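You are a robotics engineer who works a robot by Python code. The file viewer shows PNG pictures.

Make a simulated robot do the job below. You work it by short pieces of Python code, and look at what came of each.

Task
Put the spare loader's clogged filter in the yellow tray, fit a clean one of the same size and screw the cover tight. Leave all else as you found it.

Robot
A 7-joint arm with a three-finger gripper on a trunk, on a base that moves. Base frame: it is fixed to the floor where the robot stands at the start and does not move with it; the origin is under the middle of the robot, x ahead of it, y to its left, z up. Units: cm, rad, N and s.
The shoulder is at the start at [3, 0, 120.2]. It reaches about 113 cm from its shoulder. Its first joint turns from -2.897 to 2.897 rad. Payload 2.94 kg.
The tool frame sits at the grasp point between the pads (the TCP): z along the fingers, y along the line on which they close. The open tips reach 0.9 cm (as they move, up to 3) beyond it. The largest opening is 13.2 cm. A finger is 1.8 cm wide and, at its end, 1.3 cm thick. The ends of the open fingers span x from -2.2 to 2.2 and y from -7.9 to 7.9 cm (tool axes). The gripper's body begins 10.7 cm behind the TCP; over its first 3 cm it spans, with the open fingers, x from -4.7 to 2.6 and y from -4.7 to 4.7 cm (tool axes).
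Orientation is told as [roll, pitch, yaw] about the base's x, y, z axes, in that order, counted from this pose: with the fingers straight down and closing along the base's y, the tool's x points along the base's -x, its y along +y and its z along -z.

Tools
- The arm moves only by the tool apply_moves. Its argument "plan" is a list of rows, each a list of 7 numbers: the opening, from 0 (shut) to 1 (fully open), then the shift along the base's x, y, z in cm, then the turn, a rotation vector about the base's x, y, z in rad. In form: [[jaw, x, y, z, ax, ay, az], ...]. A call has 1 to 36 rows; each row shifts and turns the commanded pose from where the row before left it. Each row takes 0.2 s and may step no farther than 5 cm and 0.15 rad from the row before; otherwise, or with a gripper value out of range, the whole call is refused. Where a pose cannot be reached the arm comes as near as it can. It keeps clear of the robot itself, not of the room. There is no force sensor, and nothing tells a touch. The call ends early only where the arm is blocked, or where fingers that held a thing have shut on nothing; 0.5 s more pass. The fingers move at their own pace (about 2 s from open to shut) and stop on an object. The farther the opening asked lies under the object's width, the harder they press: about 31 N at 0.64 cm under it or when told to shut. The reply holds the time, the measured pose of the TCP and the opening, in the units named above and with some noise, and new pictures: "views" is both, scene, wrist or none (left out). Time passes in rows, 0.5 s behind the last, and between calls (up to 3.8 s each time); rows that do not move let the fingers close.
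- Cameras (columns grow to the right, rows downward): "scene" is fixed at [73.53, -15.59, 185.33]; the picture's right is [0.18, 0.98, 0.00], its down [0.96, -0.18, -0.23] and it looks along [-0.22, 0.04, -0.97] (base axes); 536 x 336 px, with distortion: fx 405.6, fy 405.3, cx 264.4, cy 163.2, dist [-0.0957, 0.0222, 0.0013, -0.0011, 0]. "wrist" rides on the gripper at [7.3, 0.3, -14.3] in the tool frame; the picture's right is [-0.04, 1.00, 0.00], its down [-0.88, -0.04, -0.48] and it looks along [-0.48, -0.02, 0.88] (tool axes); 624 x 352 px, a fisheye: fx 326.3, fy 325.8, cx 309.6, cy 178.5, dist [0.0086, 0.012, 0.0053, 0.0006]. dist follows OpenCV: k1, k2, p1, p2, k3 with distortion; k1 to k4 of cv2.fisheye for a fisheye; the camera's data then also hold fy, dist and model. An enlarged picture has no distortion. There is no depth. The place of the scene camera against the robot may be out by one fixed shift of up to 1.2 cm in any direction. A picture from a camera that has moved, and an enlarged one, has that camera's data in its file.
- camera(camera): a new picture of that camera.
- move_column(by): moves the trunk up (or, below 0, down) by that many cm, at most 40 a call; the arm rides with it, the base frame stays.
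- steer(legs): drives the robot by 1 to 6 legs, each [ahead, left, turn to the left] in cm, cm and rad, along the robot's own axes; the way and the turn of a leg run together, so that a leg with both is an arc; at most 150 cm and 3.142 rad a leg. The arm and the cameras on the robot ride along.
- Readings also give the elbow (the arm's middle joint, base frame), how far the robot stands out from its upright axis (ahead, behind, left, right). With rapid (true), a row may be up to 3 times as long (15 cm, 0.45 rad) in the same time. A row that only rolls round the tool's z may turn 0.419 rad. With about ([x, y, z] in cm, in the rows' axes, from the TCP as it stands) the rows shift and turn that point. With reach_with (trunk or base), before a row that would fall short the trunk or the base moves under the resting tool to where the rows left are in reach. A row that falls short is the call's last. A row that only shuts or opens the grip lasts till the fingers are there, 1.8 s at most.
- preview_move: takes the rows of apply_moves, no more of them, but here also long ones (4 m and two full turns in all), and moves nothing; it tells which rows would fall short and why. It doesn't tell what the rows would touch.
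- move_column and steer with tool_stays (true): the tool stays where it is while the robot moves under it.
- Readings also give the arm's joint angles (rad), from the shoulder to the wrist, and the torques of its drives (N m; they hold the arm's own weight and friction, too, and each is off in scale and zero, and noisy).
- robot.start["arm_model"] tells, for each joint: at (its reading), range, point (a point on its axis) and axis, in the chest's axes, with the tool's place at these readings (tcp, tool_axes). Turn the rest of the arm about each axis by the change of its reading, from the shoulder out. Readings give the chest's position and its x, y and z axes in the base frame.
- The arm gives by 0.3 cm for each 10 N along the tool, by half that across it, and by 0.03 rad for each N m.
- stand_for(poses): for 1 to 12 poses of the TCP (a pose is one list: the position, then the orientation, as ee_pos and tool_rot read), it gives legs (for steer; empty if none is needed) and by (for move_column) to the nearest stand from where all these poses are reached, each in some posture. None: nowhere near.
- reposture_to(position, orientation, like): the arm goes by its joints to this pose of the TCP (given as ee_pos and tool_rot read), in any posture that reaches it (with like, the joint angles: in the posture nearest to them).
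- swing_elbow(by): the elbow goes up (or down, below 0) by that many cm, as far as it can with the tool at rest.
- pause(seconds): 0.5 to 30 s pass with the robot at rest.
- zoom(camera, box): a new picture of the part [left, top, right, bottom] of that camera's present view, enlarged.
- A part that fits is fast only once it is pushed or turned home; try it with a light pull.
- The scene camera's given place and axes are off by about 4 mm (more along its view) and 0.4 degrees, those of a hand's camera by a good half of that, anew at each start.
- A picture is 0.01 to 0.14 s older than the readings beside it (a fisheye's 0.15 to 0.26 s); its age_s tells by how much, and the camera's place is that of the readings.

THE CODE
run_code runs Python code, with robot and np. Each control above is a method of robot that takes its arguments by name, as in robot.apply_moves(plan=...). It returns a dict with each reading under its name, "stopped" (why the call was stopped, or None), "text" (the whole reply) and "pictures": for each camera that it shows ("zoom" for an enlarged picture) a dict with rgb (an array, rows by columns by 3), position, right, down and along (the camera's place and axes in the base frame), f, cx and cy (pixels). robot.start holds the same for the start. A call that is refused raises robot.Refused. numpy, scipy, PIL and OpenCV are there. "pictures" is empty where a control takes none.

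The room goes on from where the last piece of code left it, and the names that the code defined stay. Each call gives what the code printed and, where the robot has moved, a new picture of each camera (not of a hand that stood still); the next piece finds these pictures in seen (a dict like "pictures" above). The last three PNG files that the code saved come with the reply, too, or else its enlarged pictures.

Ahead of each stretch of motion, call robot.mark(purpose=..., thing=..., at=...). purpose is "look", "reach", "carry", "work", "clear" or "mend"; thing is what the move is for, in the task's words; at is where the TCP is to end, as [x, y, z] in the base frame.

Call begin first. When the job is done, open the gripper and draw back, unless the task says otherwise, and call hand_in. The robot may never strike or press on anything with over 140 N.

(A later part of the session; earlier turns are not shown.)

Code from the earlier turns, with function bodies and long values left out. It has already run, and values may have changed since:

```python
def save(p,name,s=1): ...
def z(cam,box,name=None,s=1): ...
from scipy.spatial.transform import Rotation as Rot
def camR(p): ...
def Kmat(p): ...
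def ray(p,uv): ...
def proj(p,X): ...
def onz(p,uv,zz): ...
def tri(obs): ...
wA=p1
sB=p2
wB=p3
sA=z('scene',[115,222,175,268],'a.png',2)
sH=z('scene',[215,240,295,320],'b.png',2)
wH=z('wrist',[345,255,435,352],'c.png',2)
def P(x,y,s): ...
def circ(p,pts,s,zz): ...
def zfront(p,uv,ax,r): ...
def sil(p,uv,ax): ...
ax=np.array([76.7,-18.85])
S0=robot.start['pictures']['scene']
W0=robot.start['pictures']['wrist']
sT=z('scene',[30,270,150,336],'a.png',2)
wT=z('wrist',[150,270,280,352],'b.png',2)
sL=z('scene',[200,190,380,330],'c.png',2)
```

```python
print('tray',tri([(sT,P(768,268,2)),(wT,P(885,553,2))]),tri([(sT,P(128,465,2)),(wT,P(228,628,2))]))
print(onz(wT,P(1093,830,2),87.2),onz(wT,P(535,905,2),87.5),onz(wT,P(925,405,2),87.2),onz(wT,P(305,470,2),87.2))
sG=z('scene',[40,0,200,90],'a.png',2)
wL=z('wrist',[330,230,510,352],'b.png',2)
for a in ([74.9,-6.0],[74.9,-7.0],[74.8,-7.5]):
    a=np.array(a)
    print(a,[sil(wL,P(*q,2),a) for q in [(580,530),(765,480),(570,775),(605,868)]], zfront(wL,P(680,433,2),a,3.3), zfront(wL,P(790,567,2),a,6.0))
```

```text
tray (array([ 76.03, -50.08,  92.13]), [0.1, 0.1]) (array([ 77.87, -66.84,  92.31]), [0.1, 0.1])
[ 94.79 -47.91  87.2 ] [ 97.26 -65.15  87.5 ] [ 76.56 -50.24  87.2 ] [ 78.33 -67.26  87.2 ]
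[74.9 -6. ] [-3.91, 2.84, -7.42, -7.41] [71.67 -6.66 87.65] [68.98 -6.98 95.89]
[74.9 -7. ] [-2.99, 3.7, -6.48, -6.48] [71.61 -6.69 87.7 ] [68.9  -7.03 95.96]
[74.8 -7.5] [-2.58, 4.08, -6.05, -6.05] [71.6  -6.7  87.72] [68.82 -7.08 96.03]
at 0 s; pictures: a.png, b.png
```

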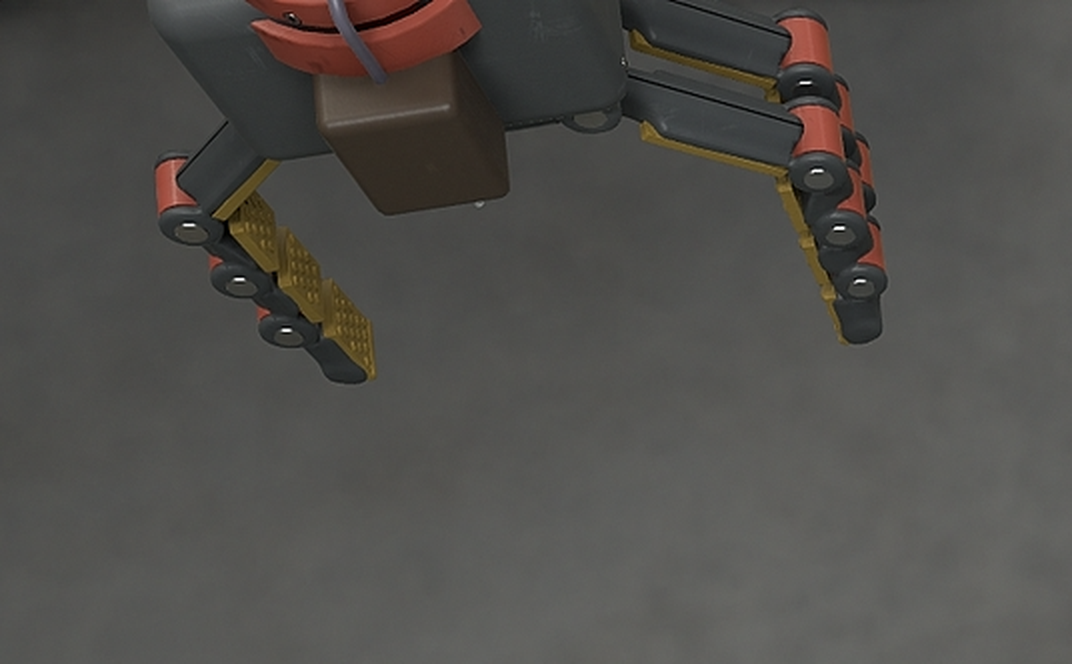

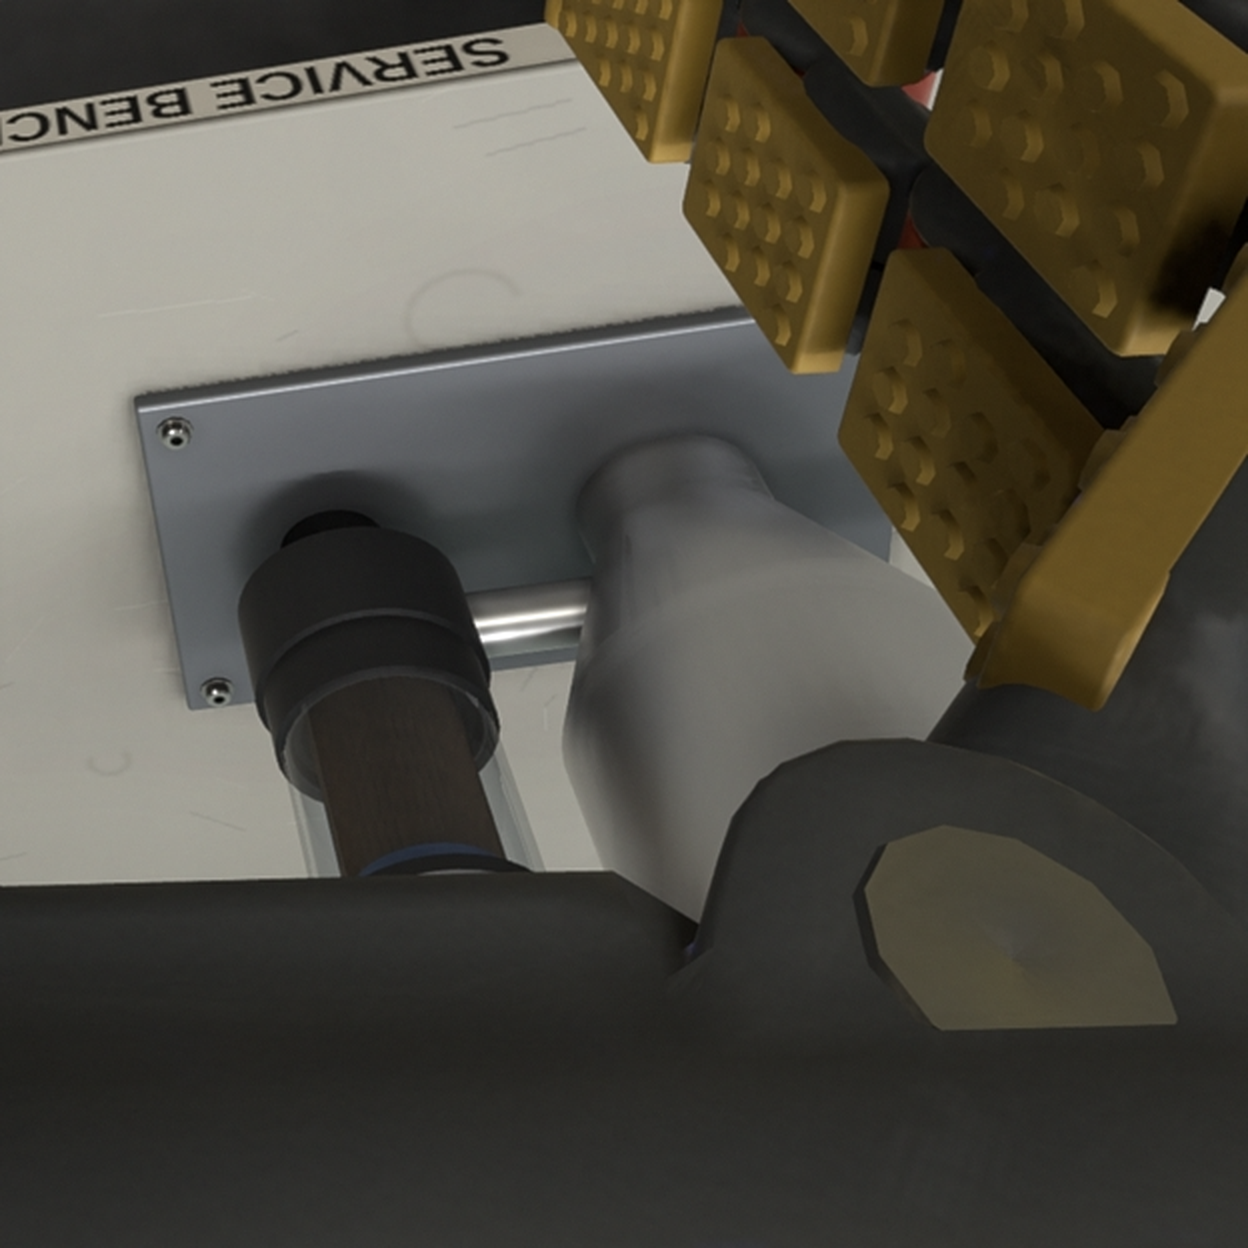

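```python
def onx(p,uv,xx):
    d=ray(p,uv); o=p['position']; return o+d*((xx-o[0])/d[0])
T0=np.array(robot.start['ee_pos'])
for q in [(189,231),(239,284),(287,334),(375,378),(158,225)]: print('th',onx(sG,P(*q,2),T0[0]+0.9)-T0)
for q in [(590,118),(817,177),(839,234),(861,287),(840,343),(846,172)]: print('fi',onx(sG,P(*q,2),T0[0]+2.2)-T0)
for q in [(185,648),(268,543),(338,465),(450,400),(146,660)]: print('thw',onx(W0,P(*q,2.5),T0[0]-0.9)-T0)
for q in [(1208,850),(1395,525),(1293,432),(1213,362),(1095,313),(1442,545)]: print('fiw',onx(W0,P(*q,2.5),T0[0]-2.2)-T0)
print('edge',onz(S0,(7,270),87.2),onz(S0,(430,128),87.2))
lob=onz(sH,[P(*q,2) for q in [(490,214),(559,224),(601,280),(591,352),(535,401),(466,391),(424,332),(434,260)]],105)[:,:2]
c=lob.mean(0);print(c,np.degrees(np.arctan2(*(lob-c).T[::-1]))%45,np.linalg.norm(lob-c,axis=1))
r=robot.stand_for(poses=[[76.7,-18.8,106,0,0,-3],[76.7,-18.8,120,0,0,2.7],[86,-57.5,97,0,0,1.7],[86,-57.5,108,0,0,1.7],[69.8,18.5,95,0,0,1.7],[66.3,-42,97,0,0,1.7]])
print(r['text'])
```

```text
th [ 0.9  -7.84  7.49]
th [ 0.9  -7.76  4.97]
th [ 0.9  -7.65  2.41]
th [ 0.9  -6.42 -0.38]
th [ 0.9  -8.41  7.93]
fi [ 2.2   3.48 11.13]
fi [2.2  8.04 7.41]
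fi [2.2  7.97 4.82]
fi [2.2  7.94 2.22]
fi [ 2.2   6.72 -0.38]
fi [2.2  8.79 7.42]
thw [-0.9  -7.99  7.76]
thw [-0.9  -7.99  5.22]
thw [-0.9  -7.91  2.74]
thw [-0.9  -6.57  0.17]
thw [-0.9  -8.53  8.07]
fiw [-2.2   3.13 11.42]
fiw [-2.2   7.58  7.69]
fiw [-2.2   7.49  5.22]
fiw [-2.2   7.46  2.64]
fiw [-2.2   6.15  0.17]
fiw [-2.2   8.01  8.19]
edge [ 65.79 -77.83  87.2 ] [49.42 32.37 87.2 ]
[ 76.72 -18.59] [4.14 4.53 5.66 5.47 3.83 5.15 5.15 5.01] [2.18 2.18 2.17 2.12 2.2  2.19 2.16 2.14]
legs: [[30.0, -15.0, 0.0]]
by: 0.0
at 0 s; pictures: scene, wrist
```

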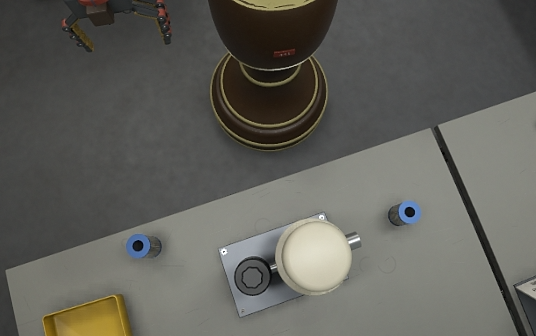

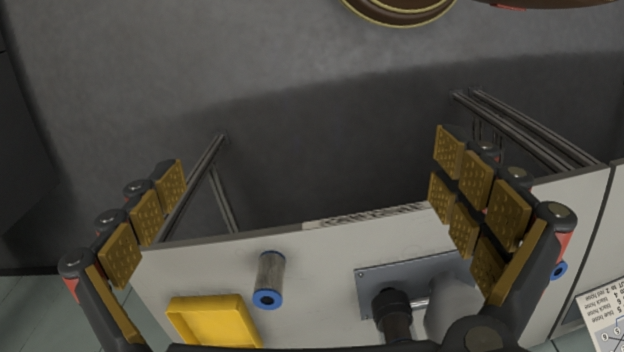

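```python
robot.mark(purpose='reach',thing="the spare loader's cover",at=[48.7,-48.5,119.4])
r=robot.steer(legs=[[18,-15,0]])
print(r['text'])
```

```text
time_s: 2.0
ee_pos: [48.92, -48.24, 119.59]
tool_rot: [-0.001, 0.002, 0.005]
finger_gap: 13.19
joint angles: [0.881, -0.129, 0.312, 1.911, 0.002, 1.044, -0.881]
joint torques: [-0.98, -15.61, -18.0, -11.65, 0.08, 0.21, -0.15]
elbow: [24.73, -19.19, 163.64]
trunk travel left (down, up): [-26.6, 27.4]
robot x, y, heading: [18.15, -15.15, 0.013]
stands out: [36.9, 30.0, 27.3, 42.1]
chest position: [18.26, -15.13, 120.15]
chest axes: [[1.0, 0.0064, -0.0009], [-0.0064, 1.0, 0.0], [0.0009, 0.0, 1.0]]
at 2 s; pictures: scene, wrist
```

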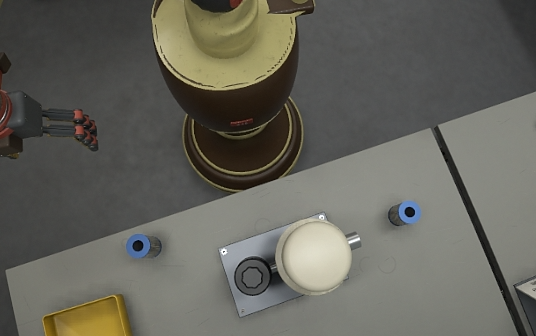

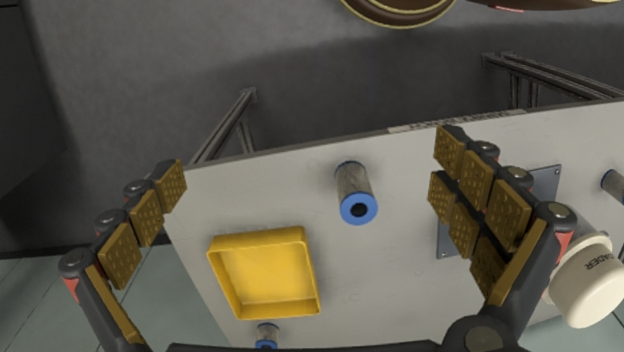

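```python
W1=seen['wrist'];print({a:b for a,b in W1.items() if a!='rgb'})
wC=z('wrist',[235,300,300,352],'a.png',1.5)
wL1=z('wrist',[520,190,624,340],'b.png',2)
wT1=z('wrist',[195,150,395,352],'c.png',2)
```

```text
{'position': array([ 41.53, -48.12, 133.92]), 'right': array([0.04, 1.  , 0.  ]), 'down': array([ 0.88, -0.03,  0.48]), 'along': array([ 0.47, -0.02, -0.88]), 'f': 326.3, 'cx': 309.6, 'cy': 178.5, 'fy': 325.8, 'dist': array([0.01, 0.01, 0.01, 0.  ]), 'model': 'fisheye', 'age_s': 0.185}
at 2 s; pictures: a.png, b.png, c.png
```

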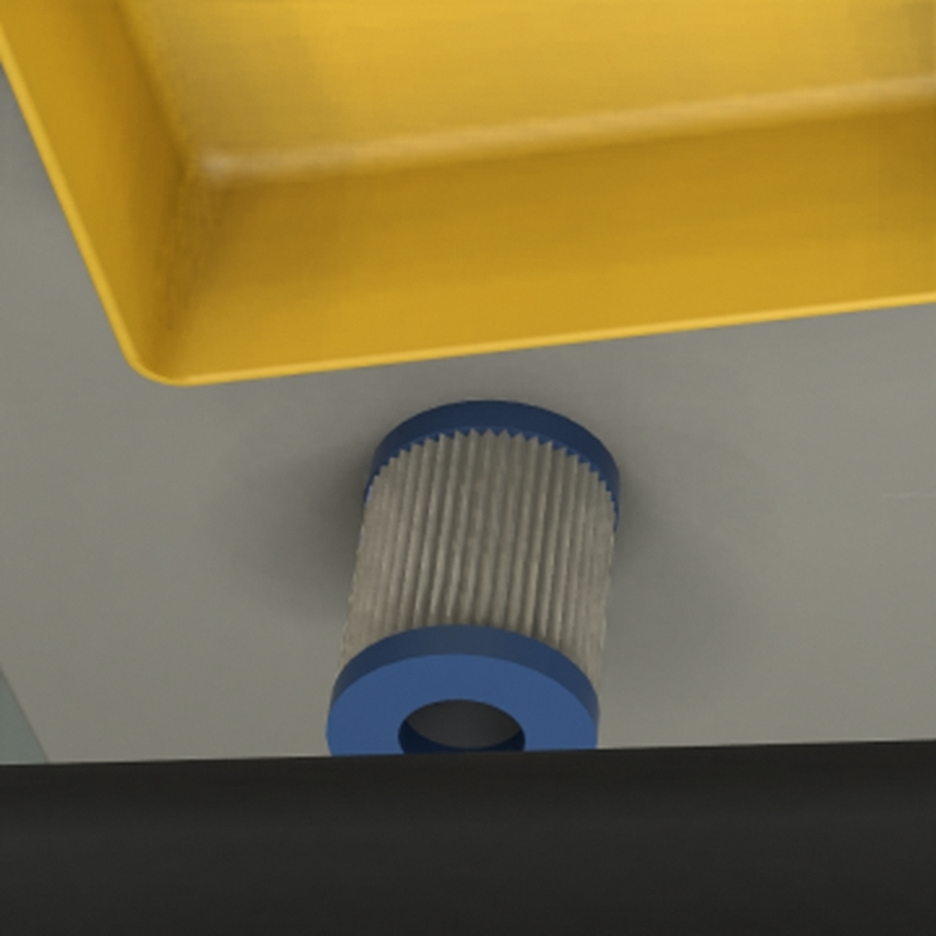

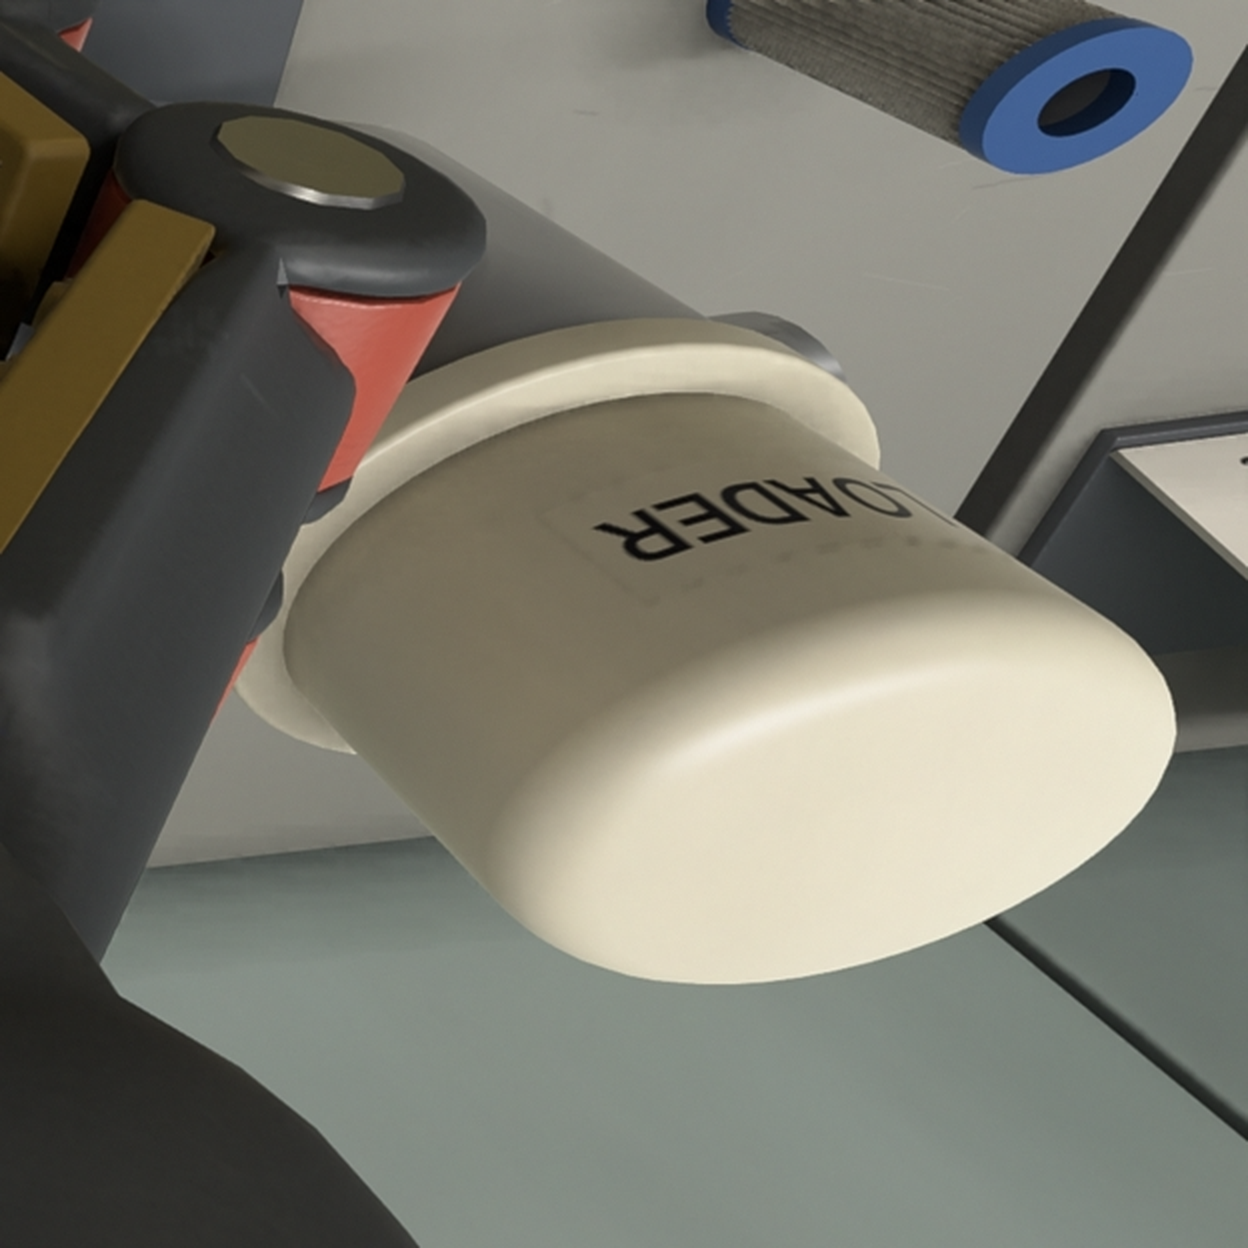

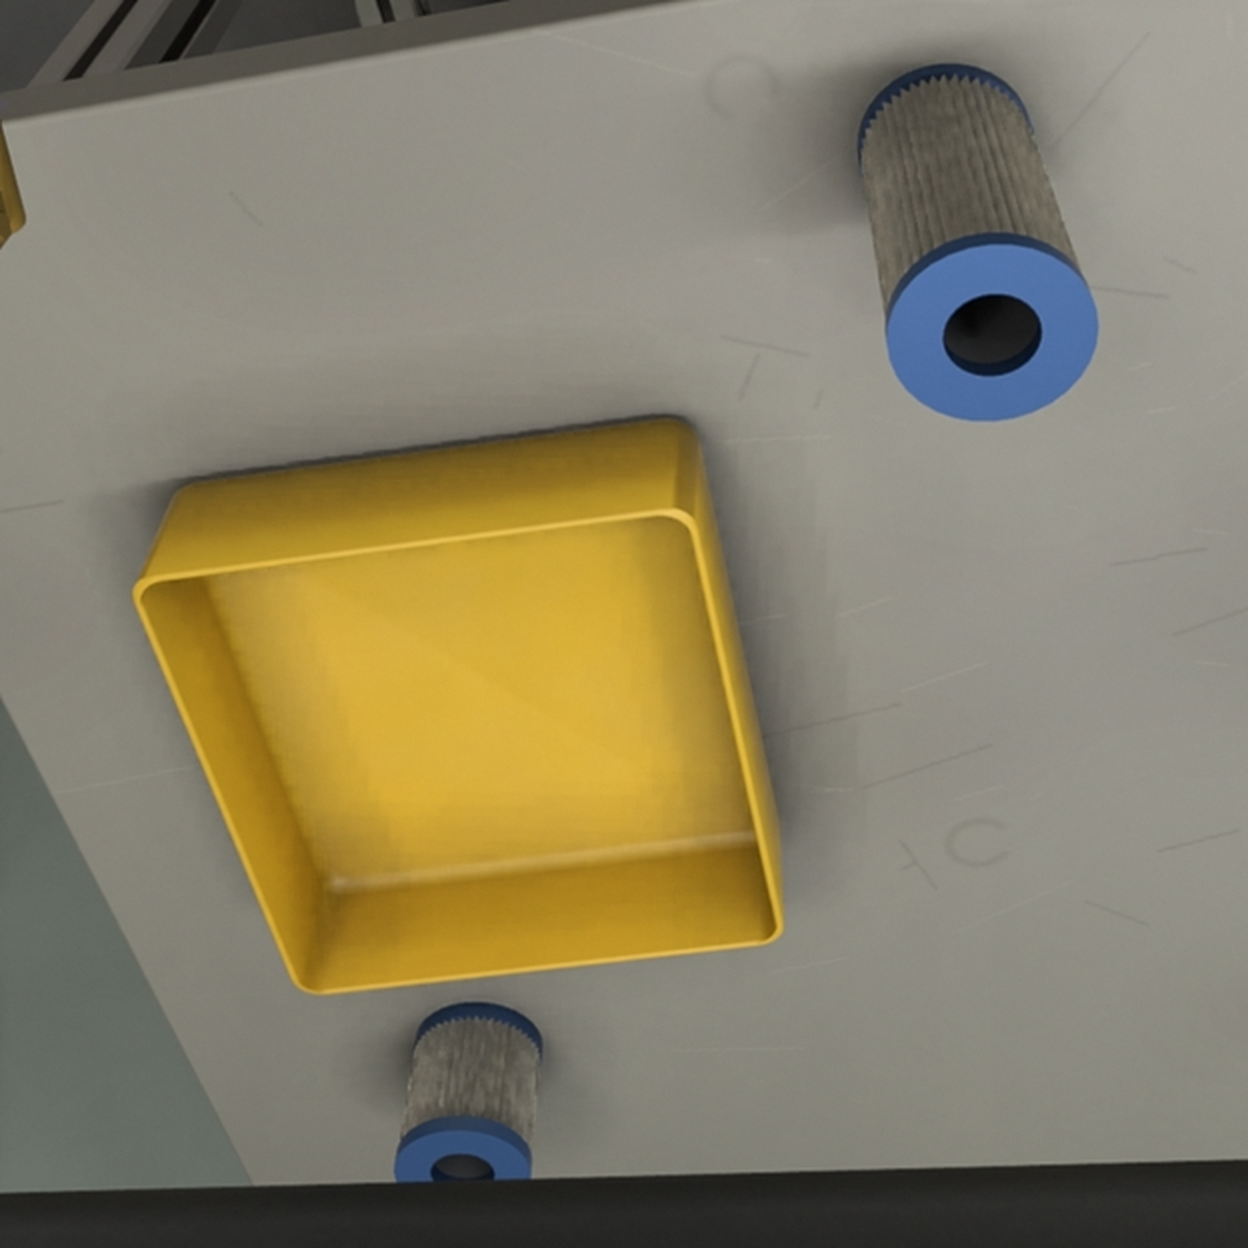

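```python
cb,db=circ(wC,[(366,490),(400,428),(492,400),(580,428),(620,500)],1.5,87.2);print('C base',cb,db)
for zz in (93,94,95): print(zz,circ(wC,[(326,740),(370,680),(465,653),(560,680),(598,740)],1.5,zz),onz(wC,P(462,738,1.5),zz))
print('A',tri([(sA,P(439,343,2)),(wA,P(451,683,1.5)),(wT1,P(992,335,2))]),tri([(wA,P(451,683,1.5)),(wT1,P(992,335,2))]))
print('B',tri([(sB,(601/2,323/2)),(wB,(201/1.5,245/1.5)),(wL1,P(1087,102,2))]))
print('scr',tri([(wA,P(825,72,1.5)),(wT1,P(1148,34,2))]),tri([(wA,P(917,437,1.5)),(wT1,P(1167,296,2))]))
print('tray',onz(wT1,[P(*q,2) for q in [(688,515),(138,587),(305,988),(778,938)]],92.2))
hx=np.array([74.9,-6.6])
for zz in (105,106,107,108,109): print(zz,circ(wL1,[(370,470),(520,380),(700,344),(830,385),(879,450),(240,690),(340,750)],2,zz),circ(wL1,[(285,630),(350,530),(500,435),(690,393),(790,415)],2,zz))
def zback(p,uv,ax,r):
    d=ray(p,uv);o=p['position']
    a=d[0]**2+d[1]**2;b=2*d[:2]@(o[:2]-ax);c=((o[:2]-ax)**2).sum()-r*r
    t=(-b+np.sqrt(b*b-4*a*c))/2/a
    return o+t*d
print(zback(wL1,P(950,935,2),hx,5.3),zback(wL1,P(950,935,2),hx,5.8), zfront(wL1,P(780,715,2),hx,5.3))
print(sil(wL1,P(400,800,2),hx),sil(wL1,P(960,525,2),hx))
```

```text
C base [107.57 -60.43] 5.3
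93 (array([106.92, -60.23]), np.float64(5.22)) [106.9  -60.29  93.  ]
94 (array([105.32, -59.94]), np.float64(5.09)) [105.3  -59.99  94.  ]
95 (array([103.72, -59.64]), np.float64(4.96)) [103.71 -59.69  95.  ]
A (array([ 66.34, -42.13,  97.37]), [0.24, 0.1, 0.15]) (array([ 66.43, -42.24,  97.35]), [0.03, 0.03])
B (array([69.72, 18.54, 94.69]), [0.03, 0.07, 0.07])
scr (array([ 63.19, -36.4 ,  86.91]), [0.05, 0.05]) (array([ 72.25, -35.11,  86.95]), [0.05, 0.05])
tray [[ 76.06 -50.33  92.2 ]
 [ 78.23 -67.37  92.2 ]
 [ 97.08 -65.02  92.2 ]
 [ 95.07 -48.04  92.2 ]]
105 (array([76.99, -3.83]), np.float64(15.37)) (array([77.29, -3.45]), np.float64(13.13))
106 (array([75.76, -5.36]), np.float64(14.84)) (array([76.06, -4.99]), np.float64(12.68))
107 (array([74.54, -6.89]), np.float64(14.31)) (array([74.82, -6.53]), np.float64(12.22))
108 (array([73.31, -8.42]), np.float64(13.78)) (array([73.58, -8.08]), np.float64(11.77))
109 (array([72.08, -9.96]), np.float64(13.25)) (array([72.35, -9.62]), np.float64(11.32))
[ 78.4   -2.62 113.78] [ 78.71  -2.23 113.61] [ 70.94 -10.13 113.55]
-6.06 6.2
at 2 s; pictures: none, as the robot has not moved
```

```python
from scipy.interpolate import PchipInterpolator
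cmd=np.array([48.88,-48.28,119.5,0.004]); cur_jaw=1.0
LOG=[]
def rows_of(states,start):
    rows=[];prev=np.array(start,float)
    for s in states:
        d=np.array(s[:4])-prev
        rows.append([float(s[4]),float(d[0]),float(d[1]),float(d[2]),0,0,float(d[3])]);prev=np.array(s[:4],float)
    return rows
def ease(n,k=0.25):
    t=(np.arange(n)+.5)/n; v=np.minimum(1,np.minimum(t,1-t)/k+0.15); return np.cumsum(v)/v.sum()
def line(to,jaw,n,start=None):
    a=np.array(cmd if start is None else start,float)[:4];b=np.array(to,float)
    return [list(a+(b-a)*u)+[jaw] for u in ease(n)]
def run(states,**kw):
    global cmd,cur_jaw
    r=robot.apply_moves(plan=rows_of(states,cmd),**kw)
    cmd=np.array(states[-1][:4],float);cur_jaw=states[-1][4]
    LOG.append((cmd.copy(),r))
    print('stopped',r['stopped'],'| cmd',cmd,'| ee',r['ee_pos'],r['tool_rot'],'gap',r['finger_gap'],'\n q',r['joint angles'],'tau',r['joint torques'],'chest',r['chest position'])
    if r['stopped']: print(r['text'])
    return r
G=lambda g:g/13.2
st=line([76.7,-18.8,119.5,-2.66],G(5.4),12)
st+=line([76.7,-18.8,106.3,-2.66],G(5.4),2,st[-1])
st+=line([76.7,-18.8,106.6,2.88],G(5.4),8,st[-1])
st+=line([76.7,-18.8,118,2.88],G(5.4),2,st[-1])
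st+=line([84,-56,112,1.7],G(5.4),2,st[-1])
st+=line([84,-56,95,1.7],G(5.4),2,st[-1])
print(robot.preview_move(plan=rows_of(st,cmd))['text'])
# tool->camera
Rt0=np.diag([-1.,1,-1])
def toolR(rot): return Rot.from_euler('xyz',rot).as_matrix()@Rt0
Rtc=toolR(robot.start['tool_rot']).T@camR(W0); ptc=toolR(robot.start['tool_rot']).T@(W0['position']-T0);print(ptc)
def simcam(s):
    R=toolR([0,0,s[3]]);Rc=R@Rtc;p=dict(W0);p.update(position=np.array(s[:3])+R@ptc,right=Rc[:,0],down=Rc[:,1],along=Rc[:,2]);return p
for s in ([57,-39.6,119.5,-0.2],[60,-36.5,119.5,-0.3],[62,-34.5,119.5,-0.4],[76.7,-18.8,119.5,-2.66],[76.7,-18.8,110,-2.66]):
    print(s,proj(simcam(s),[[76.7,-18.8,105],[76.7,-18.8,94],[70.5,-24.9,88.4],[84.5,-22.7,88.4],[66.4,-42.2,97.4]]).round().tolist())
```

```text
every row is in reach
[  7.18   0.25 -14.29]
[57, -39.6, 119.5, -0.2] [[510.0, 219.0], [475.0, 177.0], [424.0, 134.0], [441.0, 205.0], [308.0, 159.0]]
[60, -36.5, 119.5, -0.3] [[503.0, 189.0], [466.0, 150.0], [408.0, 111.0], [437.0, 184.0], [284.0, 145.0]]
[62, -34.5, 119.5, -0.4] [[497.0, 164.0], [459.0, 129.0], [396.0, 94.0], [435.0, 167.0], [268.0, 140.0]]
[76.7, -18.8, 119.5, -2.66] [[311.0, 97.0], [310.0, 75.0], [330.0, 123.0], [361.0, 30.0], [427.0, 220.0]]
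[76.7, -18.8, 110, -2.66] [[311.0, 133.0], [310.0, 93.0], [335.0, 149.0], [374.0, 34.0], [449.0, 265.0]]
at 2 s; pictures: scene, wrist
```

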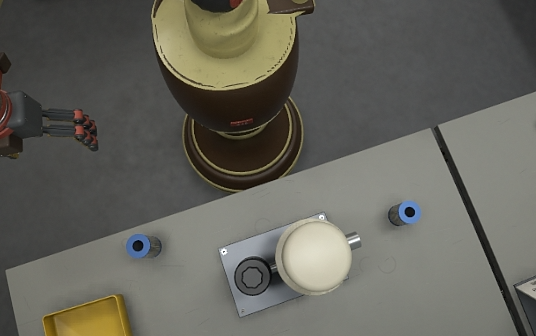

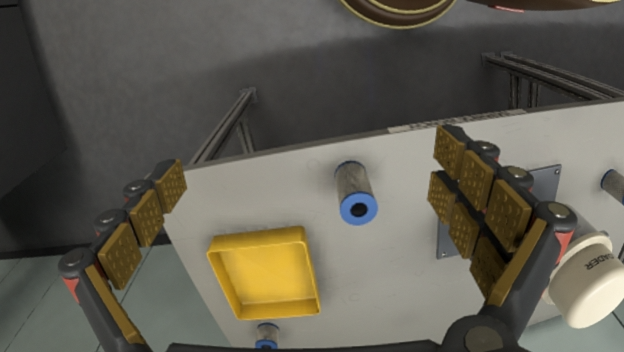

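```python
robot.mark(purpose='reach',thing="the spare loader's cover",at=[76.7,-18.8,106.3])
r=run(line([60,-36.5,119.5,-0.45],G(5.4),7))
wK2=z('wrist',[380,60,550,200],'a.png',2)
print(wK2['position'])
```

```text
stopped None | cmd [ 60.   -36.5  119.5   -0.45] | ee [60.61, -36.78, 119.63] [-0.003, 0.003, -0.448] gap 5.35 
 q [0.508, -0.099, 0.314, 1.876, -0.002, 1.051, -0.052] tau [-0.37, -16.86, -18.95, -12.35, 0.17, 0.38, -0.24] chest [18.44, -15.13, 120.15]
[ 53.91 -33.23 134.03]
at 5 s; pictures: scene, wrist, a.png
```

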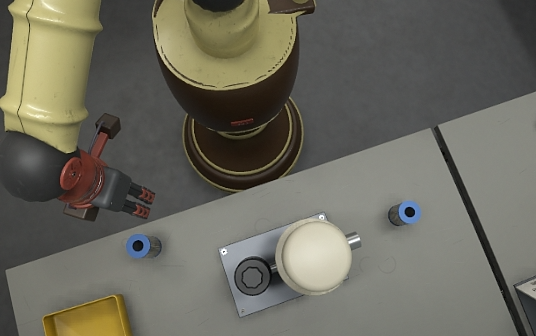

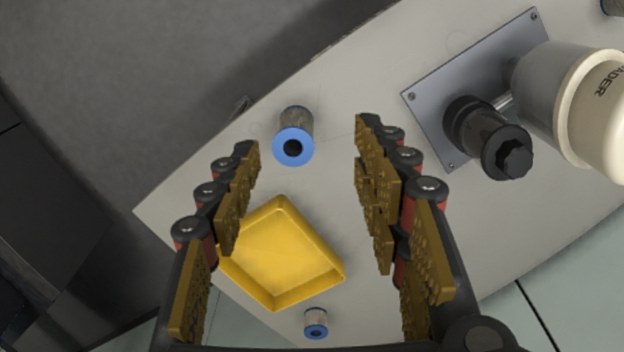

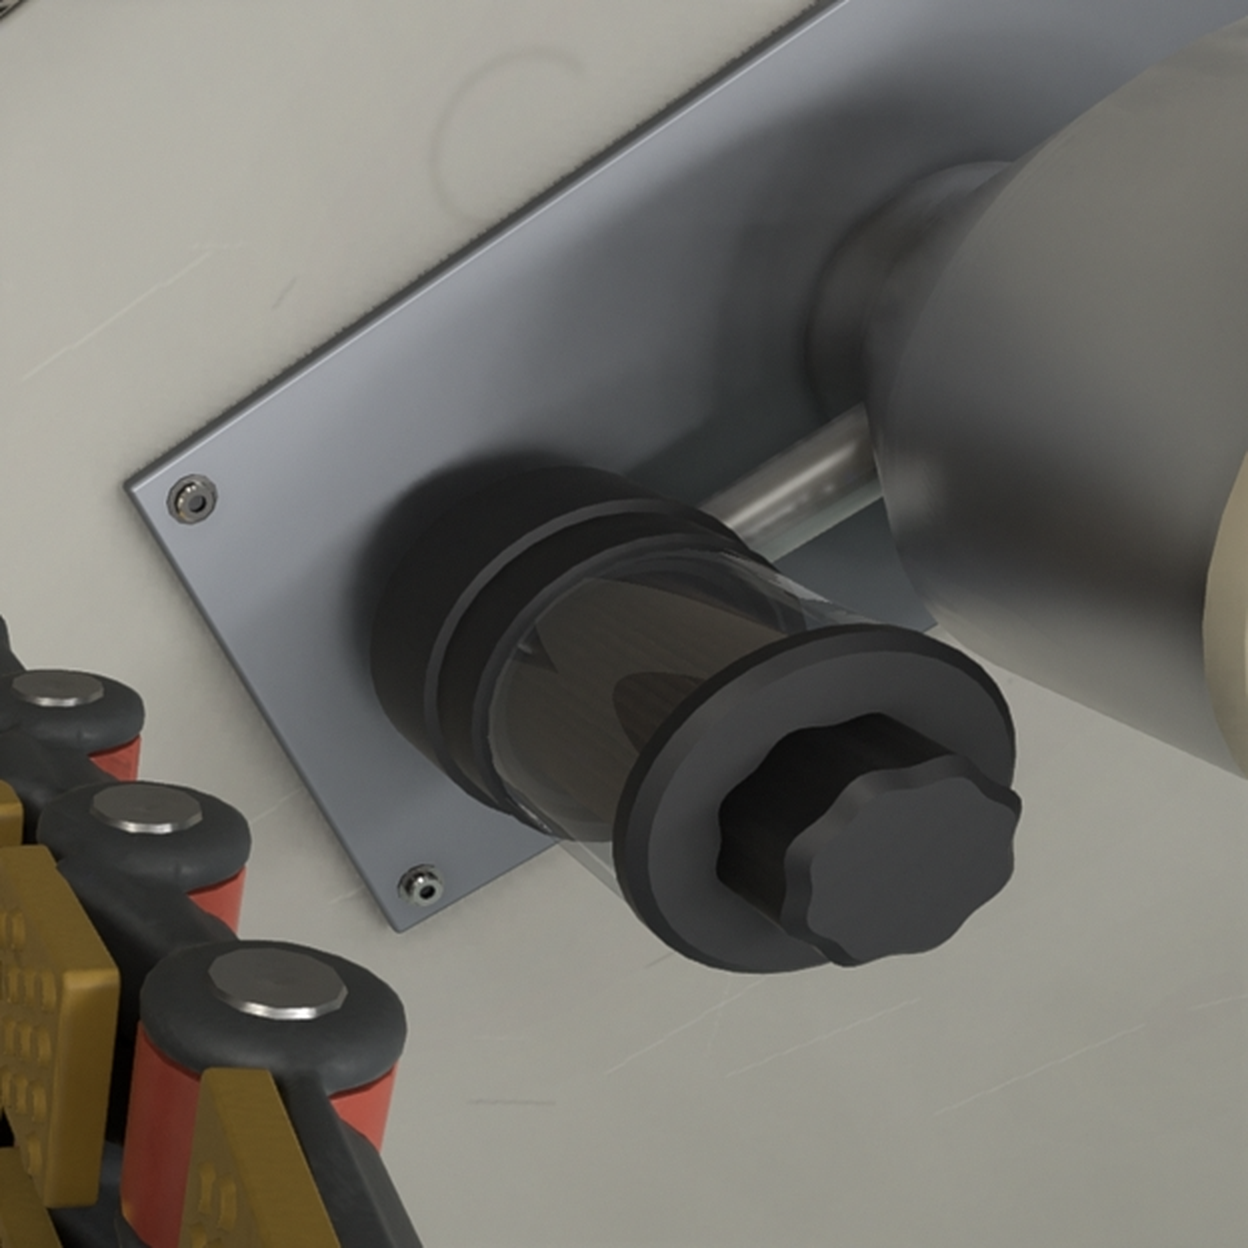

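```python
W2=seen['wrist'];print(W2['position'])
wA2=z('wrist',[255,95,335,175],'a.png',1.5);print(wA2['position'])
wb2=z('wrist',[505,0,565,45],'b.png',1)
sG2=z('scene',[40,100,180,240],'c.png',2)
print('knob',tri([(sH,P(513,308,2)),(wK2,P(912,868,2))]))
print('bolt1',tri([(sH,P(283,97,2)),(wK2,P(196,503,2))]),tri([(wH,P(248,242,2)),(wK2,P(196,503,2))]))
print('bolt2',tri([(sH,P(436,589,2)),(wK2,P(427,891,2))]),tri([(wH,P(329,732,2)),(wK2,P(427,891,2))]))
for zz in (102.5,103,103.5): print(zz,circ(wK2,[(648,860),(690,755),(780,677),(880,650),(980,690),(1014,760),(700,955)],2,zz))
```

```text
[ 53.91 -33.23 134.03]
[ 53.91 -33.23 134.03]
knob (array([ 76.84, -18.72, 105.45]), [0.19, 0.19])
bolt1 (array([ 70.59, -24.96,  88.23]), [0.27, 0.27]) (array([ 70.79, -25.06,  88.12]), [0.09, 0.09])
bolt2 (array([ 84.57, -22.83,  88.5 ]), [0.23, 0.23]) (array([ 84.95, -22.86,  88.14]), [0.09, 0.09])
102.5 (array([ 77.41, -18.71]), np.float64(6.9))
103 (array([ 77.04, -18.94]), np.float64(6.79))
103.5 (array([ 76.66, -19.17]), np.float64(6.68))
at 5 s; pictures: a.png, b.png, c.png
```

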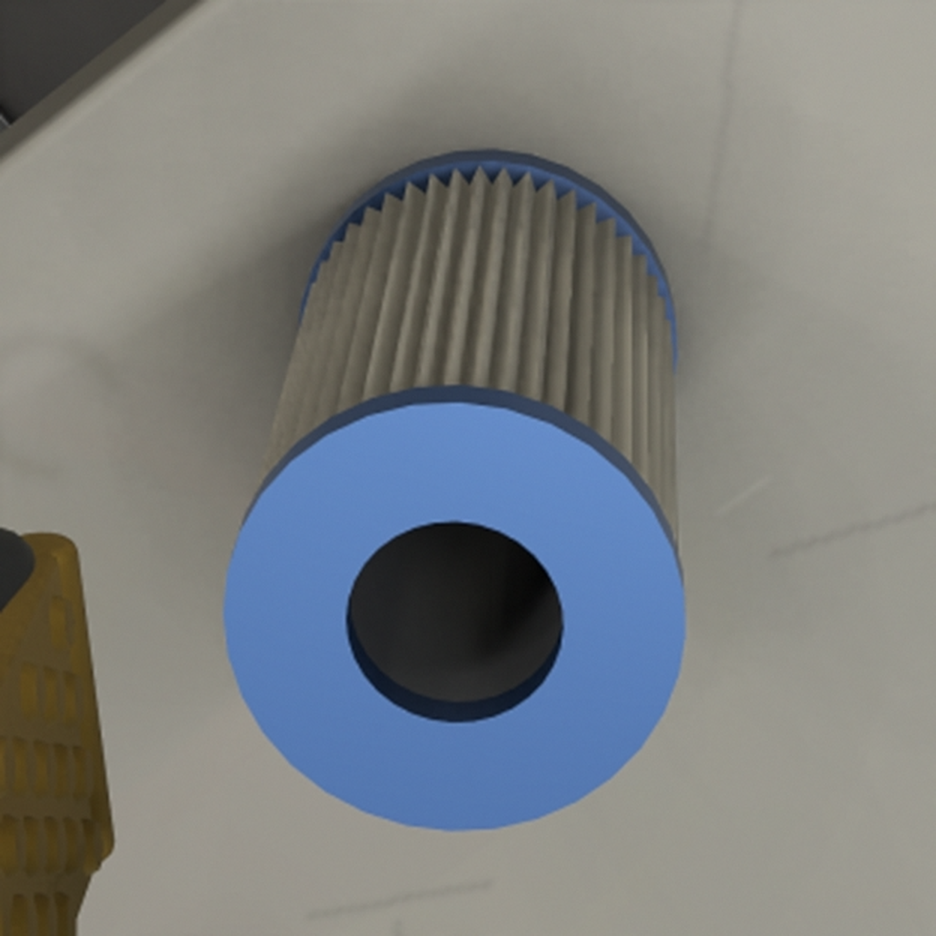

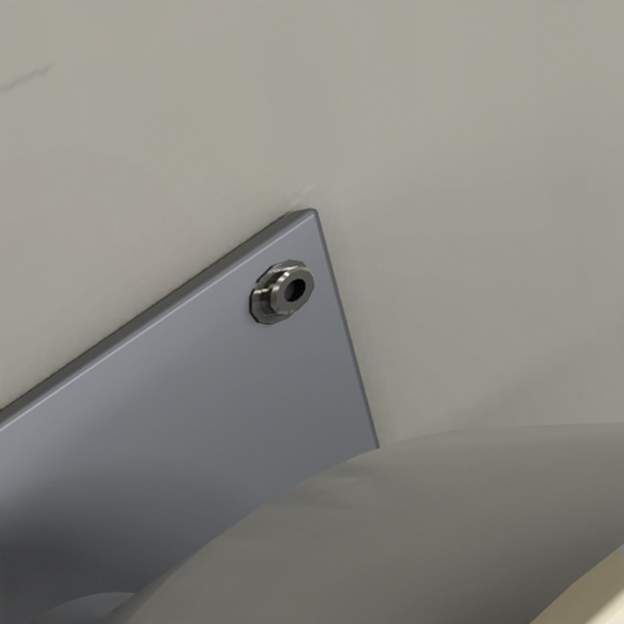

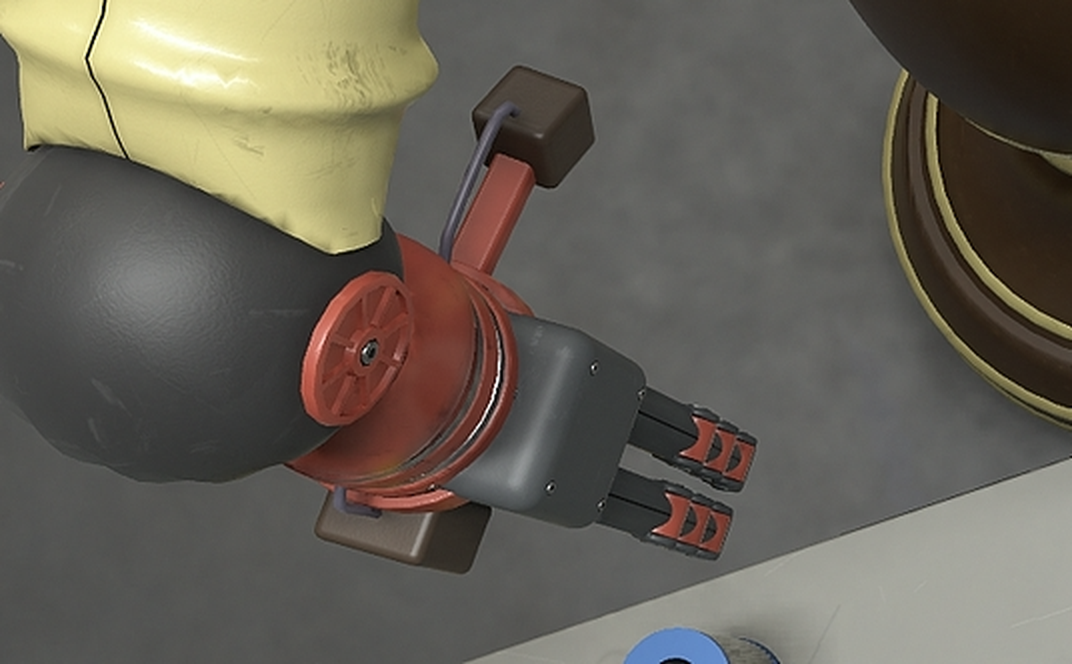

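```python
def line(to,jaw,n,start=None,k=0.25):
    a=np.array(cmd if start is None else start,float)[:4];b=np.array(to,float)
    return [list(a+(b-a)*u)+[jaw] for u in ease(n,k)]
st=line([76.5,-18.9,117.5,-2.66],G(5.4),17,k=0.12)
print(np.abs(np.array(rows_of(st,cmd))).max(0))
r=run(st)
wK3=z('wrist',[250,10,400,160],'a.png',2)
wA3=z('wrist',[390,180,470,260],'b.png',1)
```

```text
[0.41 1.06 1.13 0.13 0.   0.   0.14]
stopped None | cmd [ 76.5  -18.9  117.5   -2.66] | ee [76.74, -19.13, 117.67] [0.002, 0.0, -2.653] gap 5.35 
 q [0.079, 0.15, 0.302, 1.614, 0.0, 1.072, 2.581] tau [-0.18, -24.88, -22.11, -11.85, 0.1, 0.2, -0.27] chest [18.63, -15.16, 120.12]
at 9 s; pictures: scene, wrist, a.png, b.png
```

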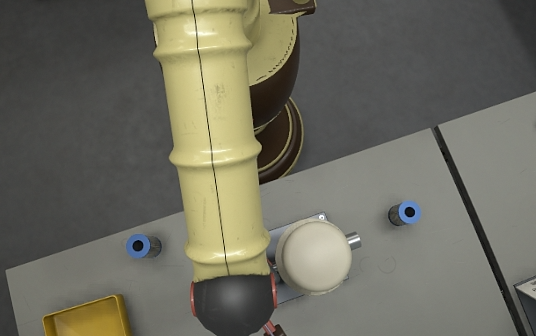

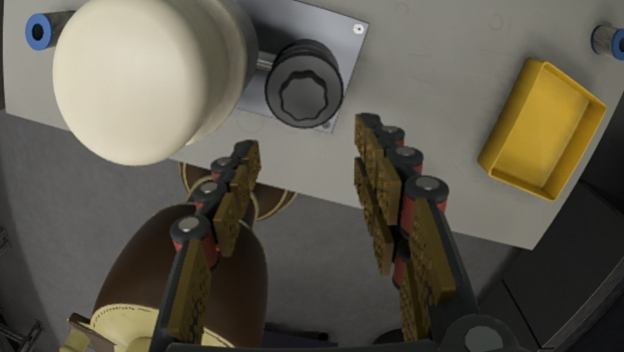

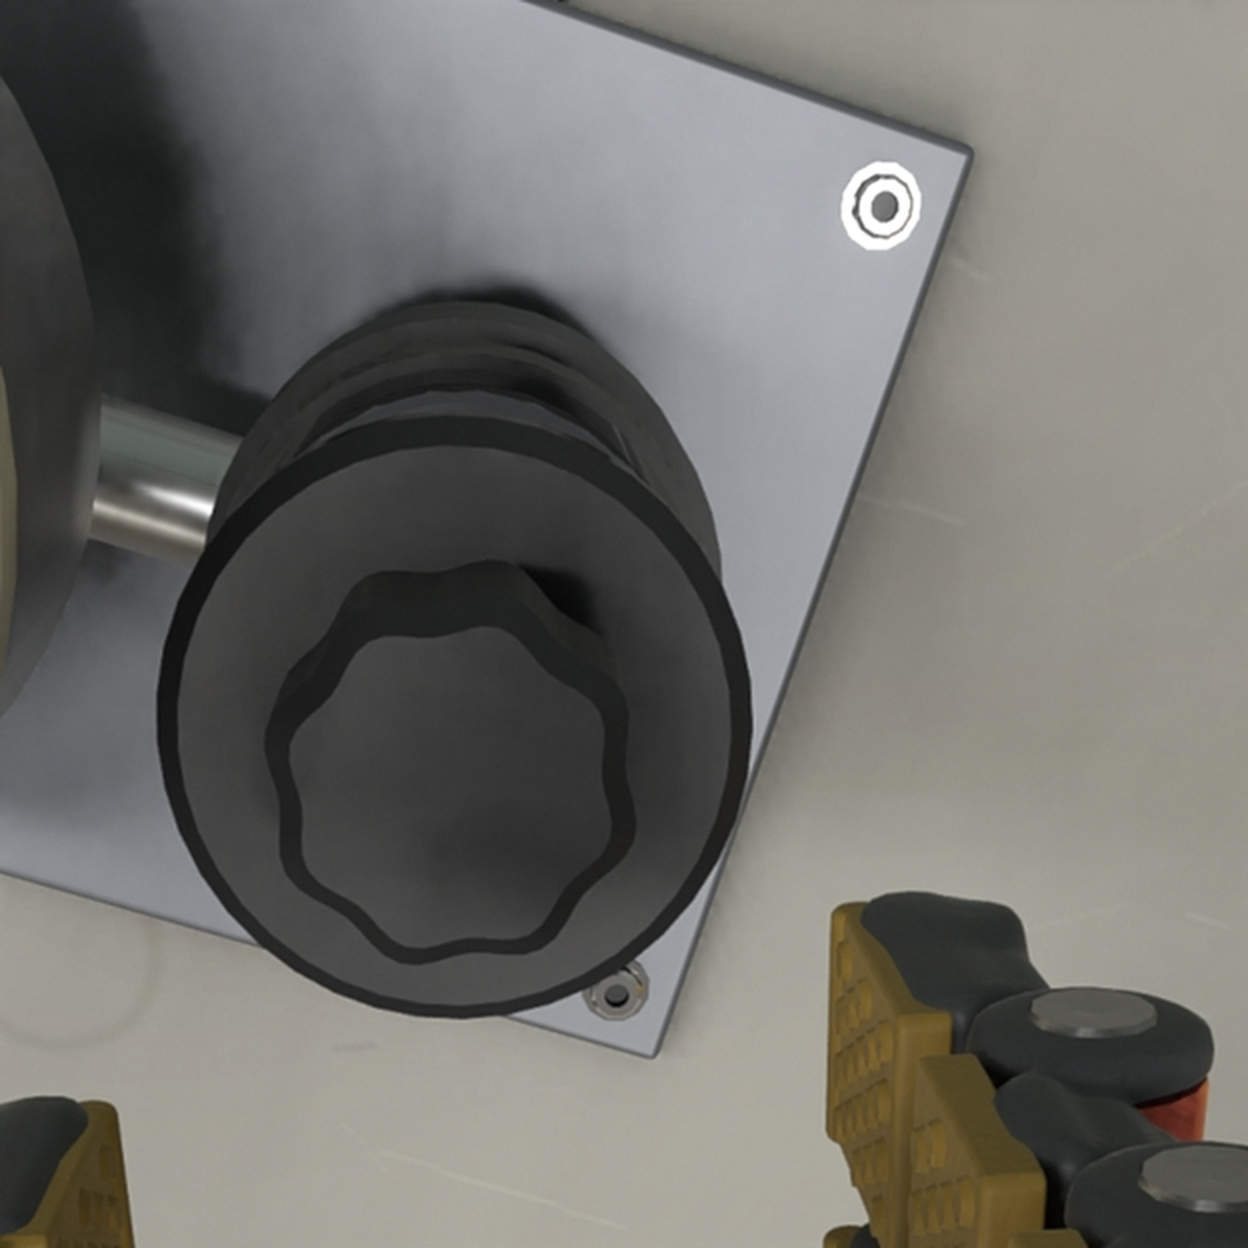

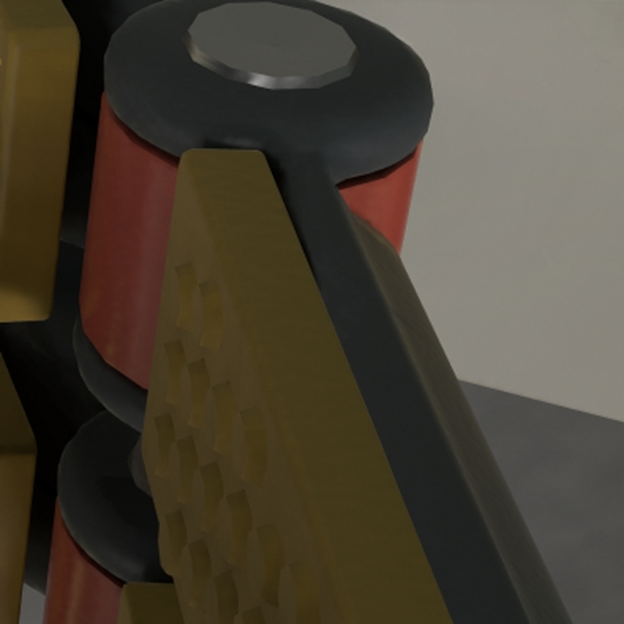

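```python
W3=seen['wrist']
wB3=z('wrist',[10,5,80,65],'a.png',1)
wF3=z('wrist',[215,100,415,280],'b.png',2)
sb3=z('scene',[300,200,340,230],'c.png',1)
```

```text
at 9 s; pictures: a.png, b.png, c.png
```

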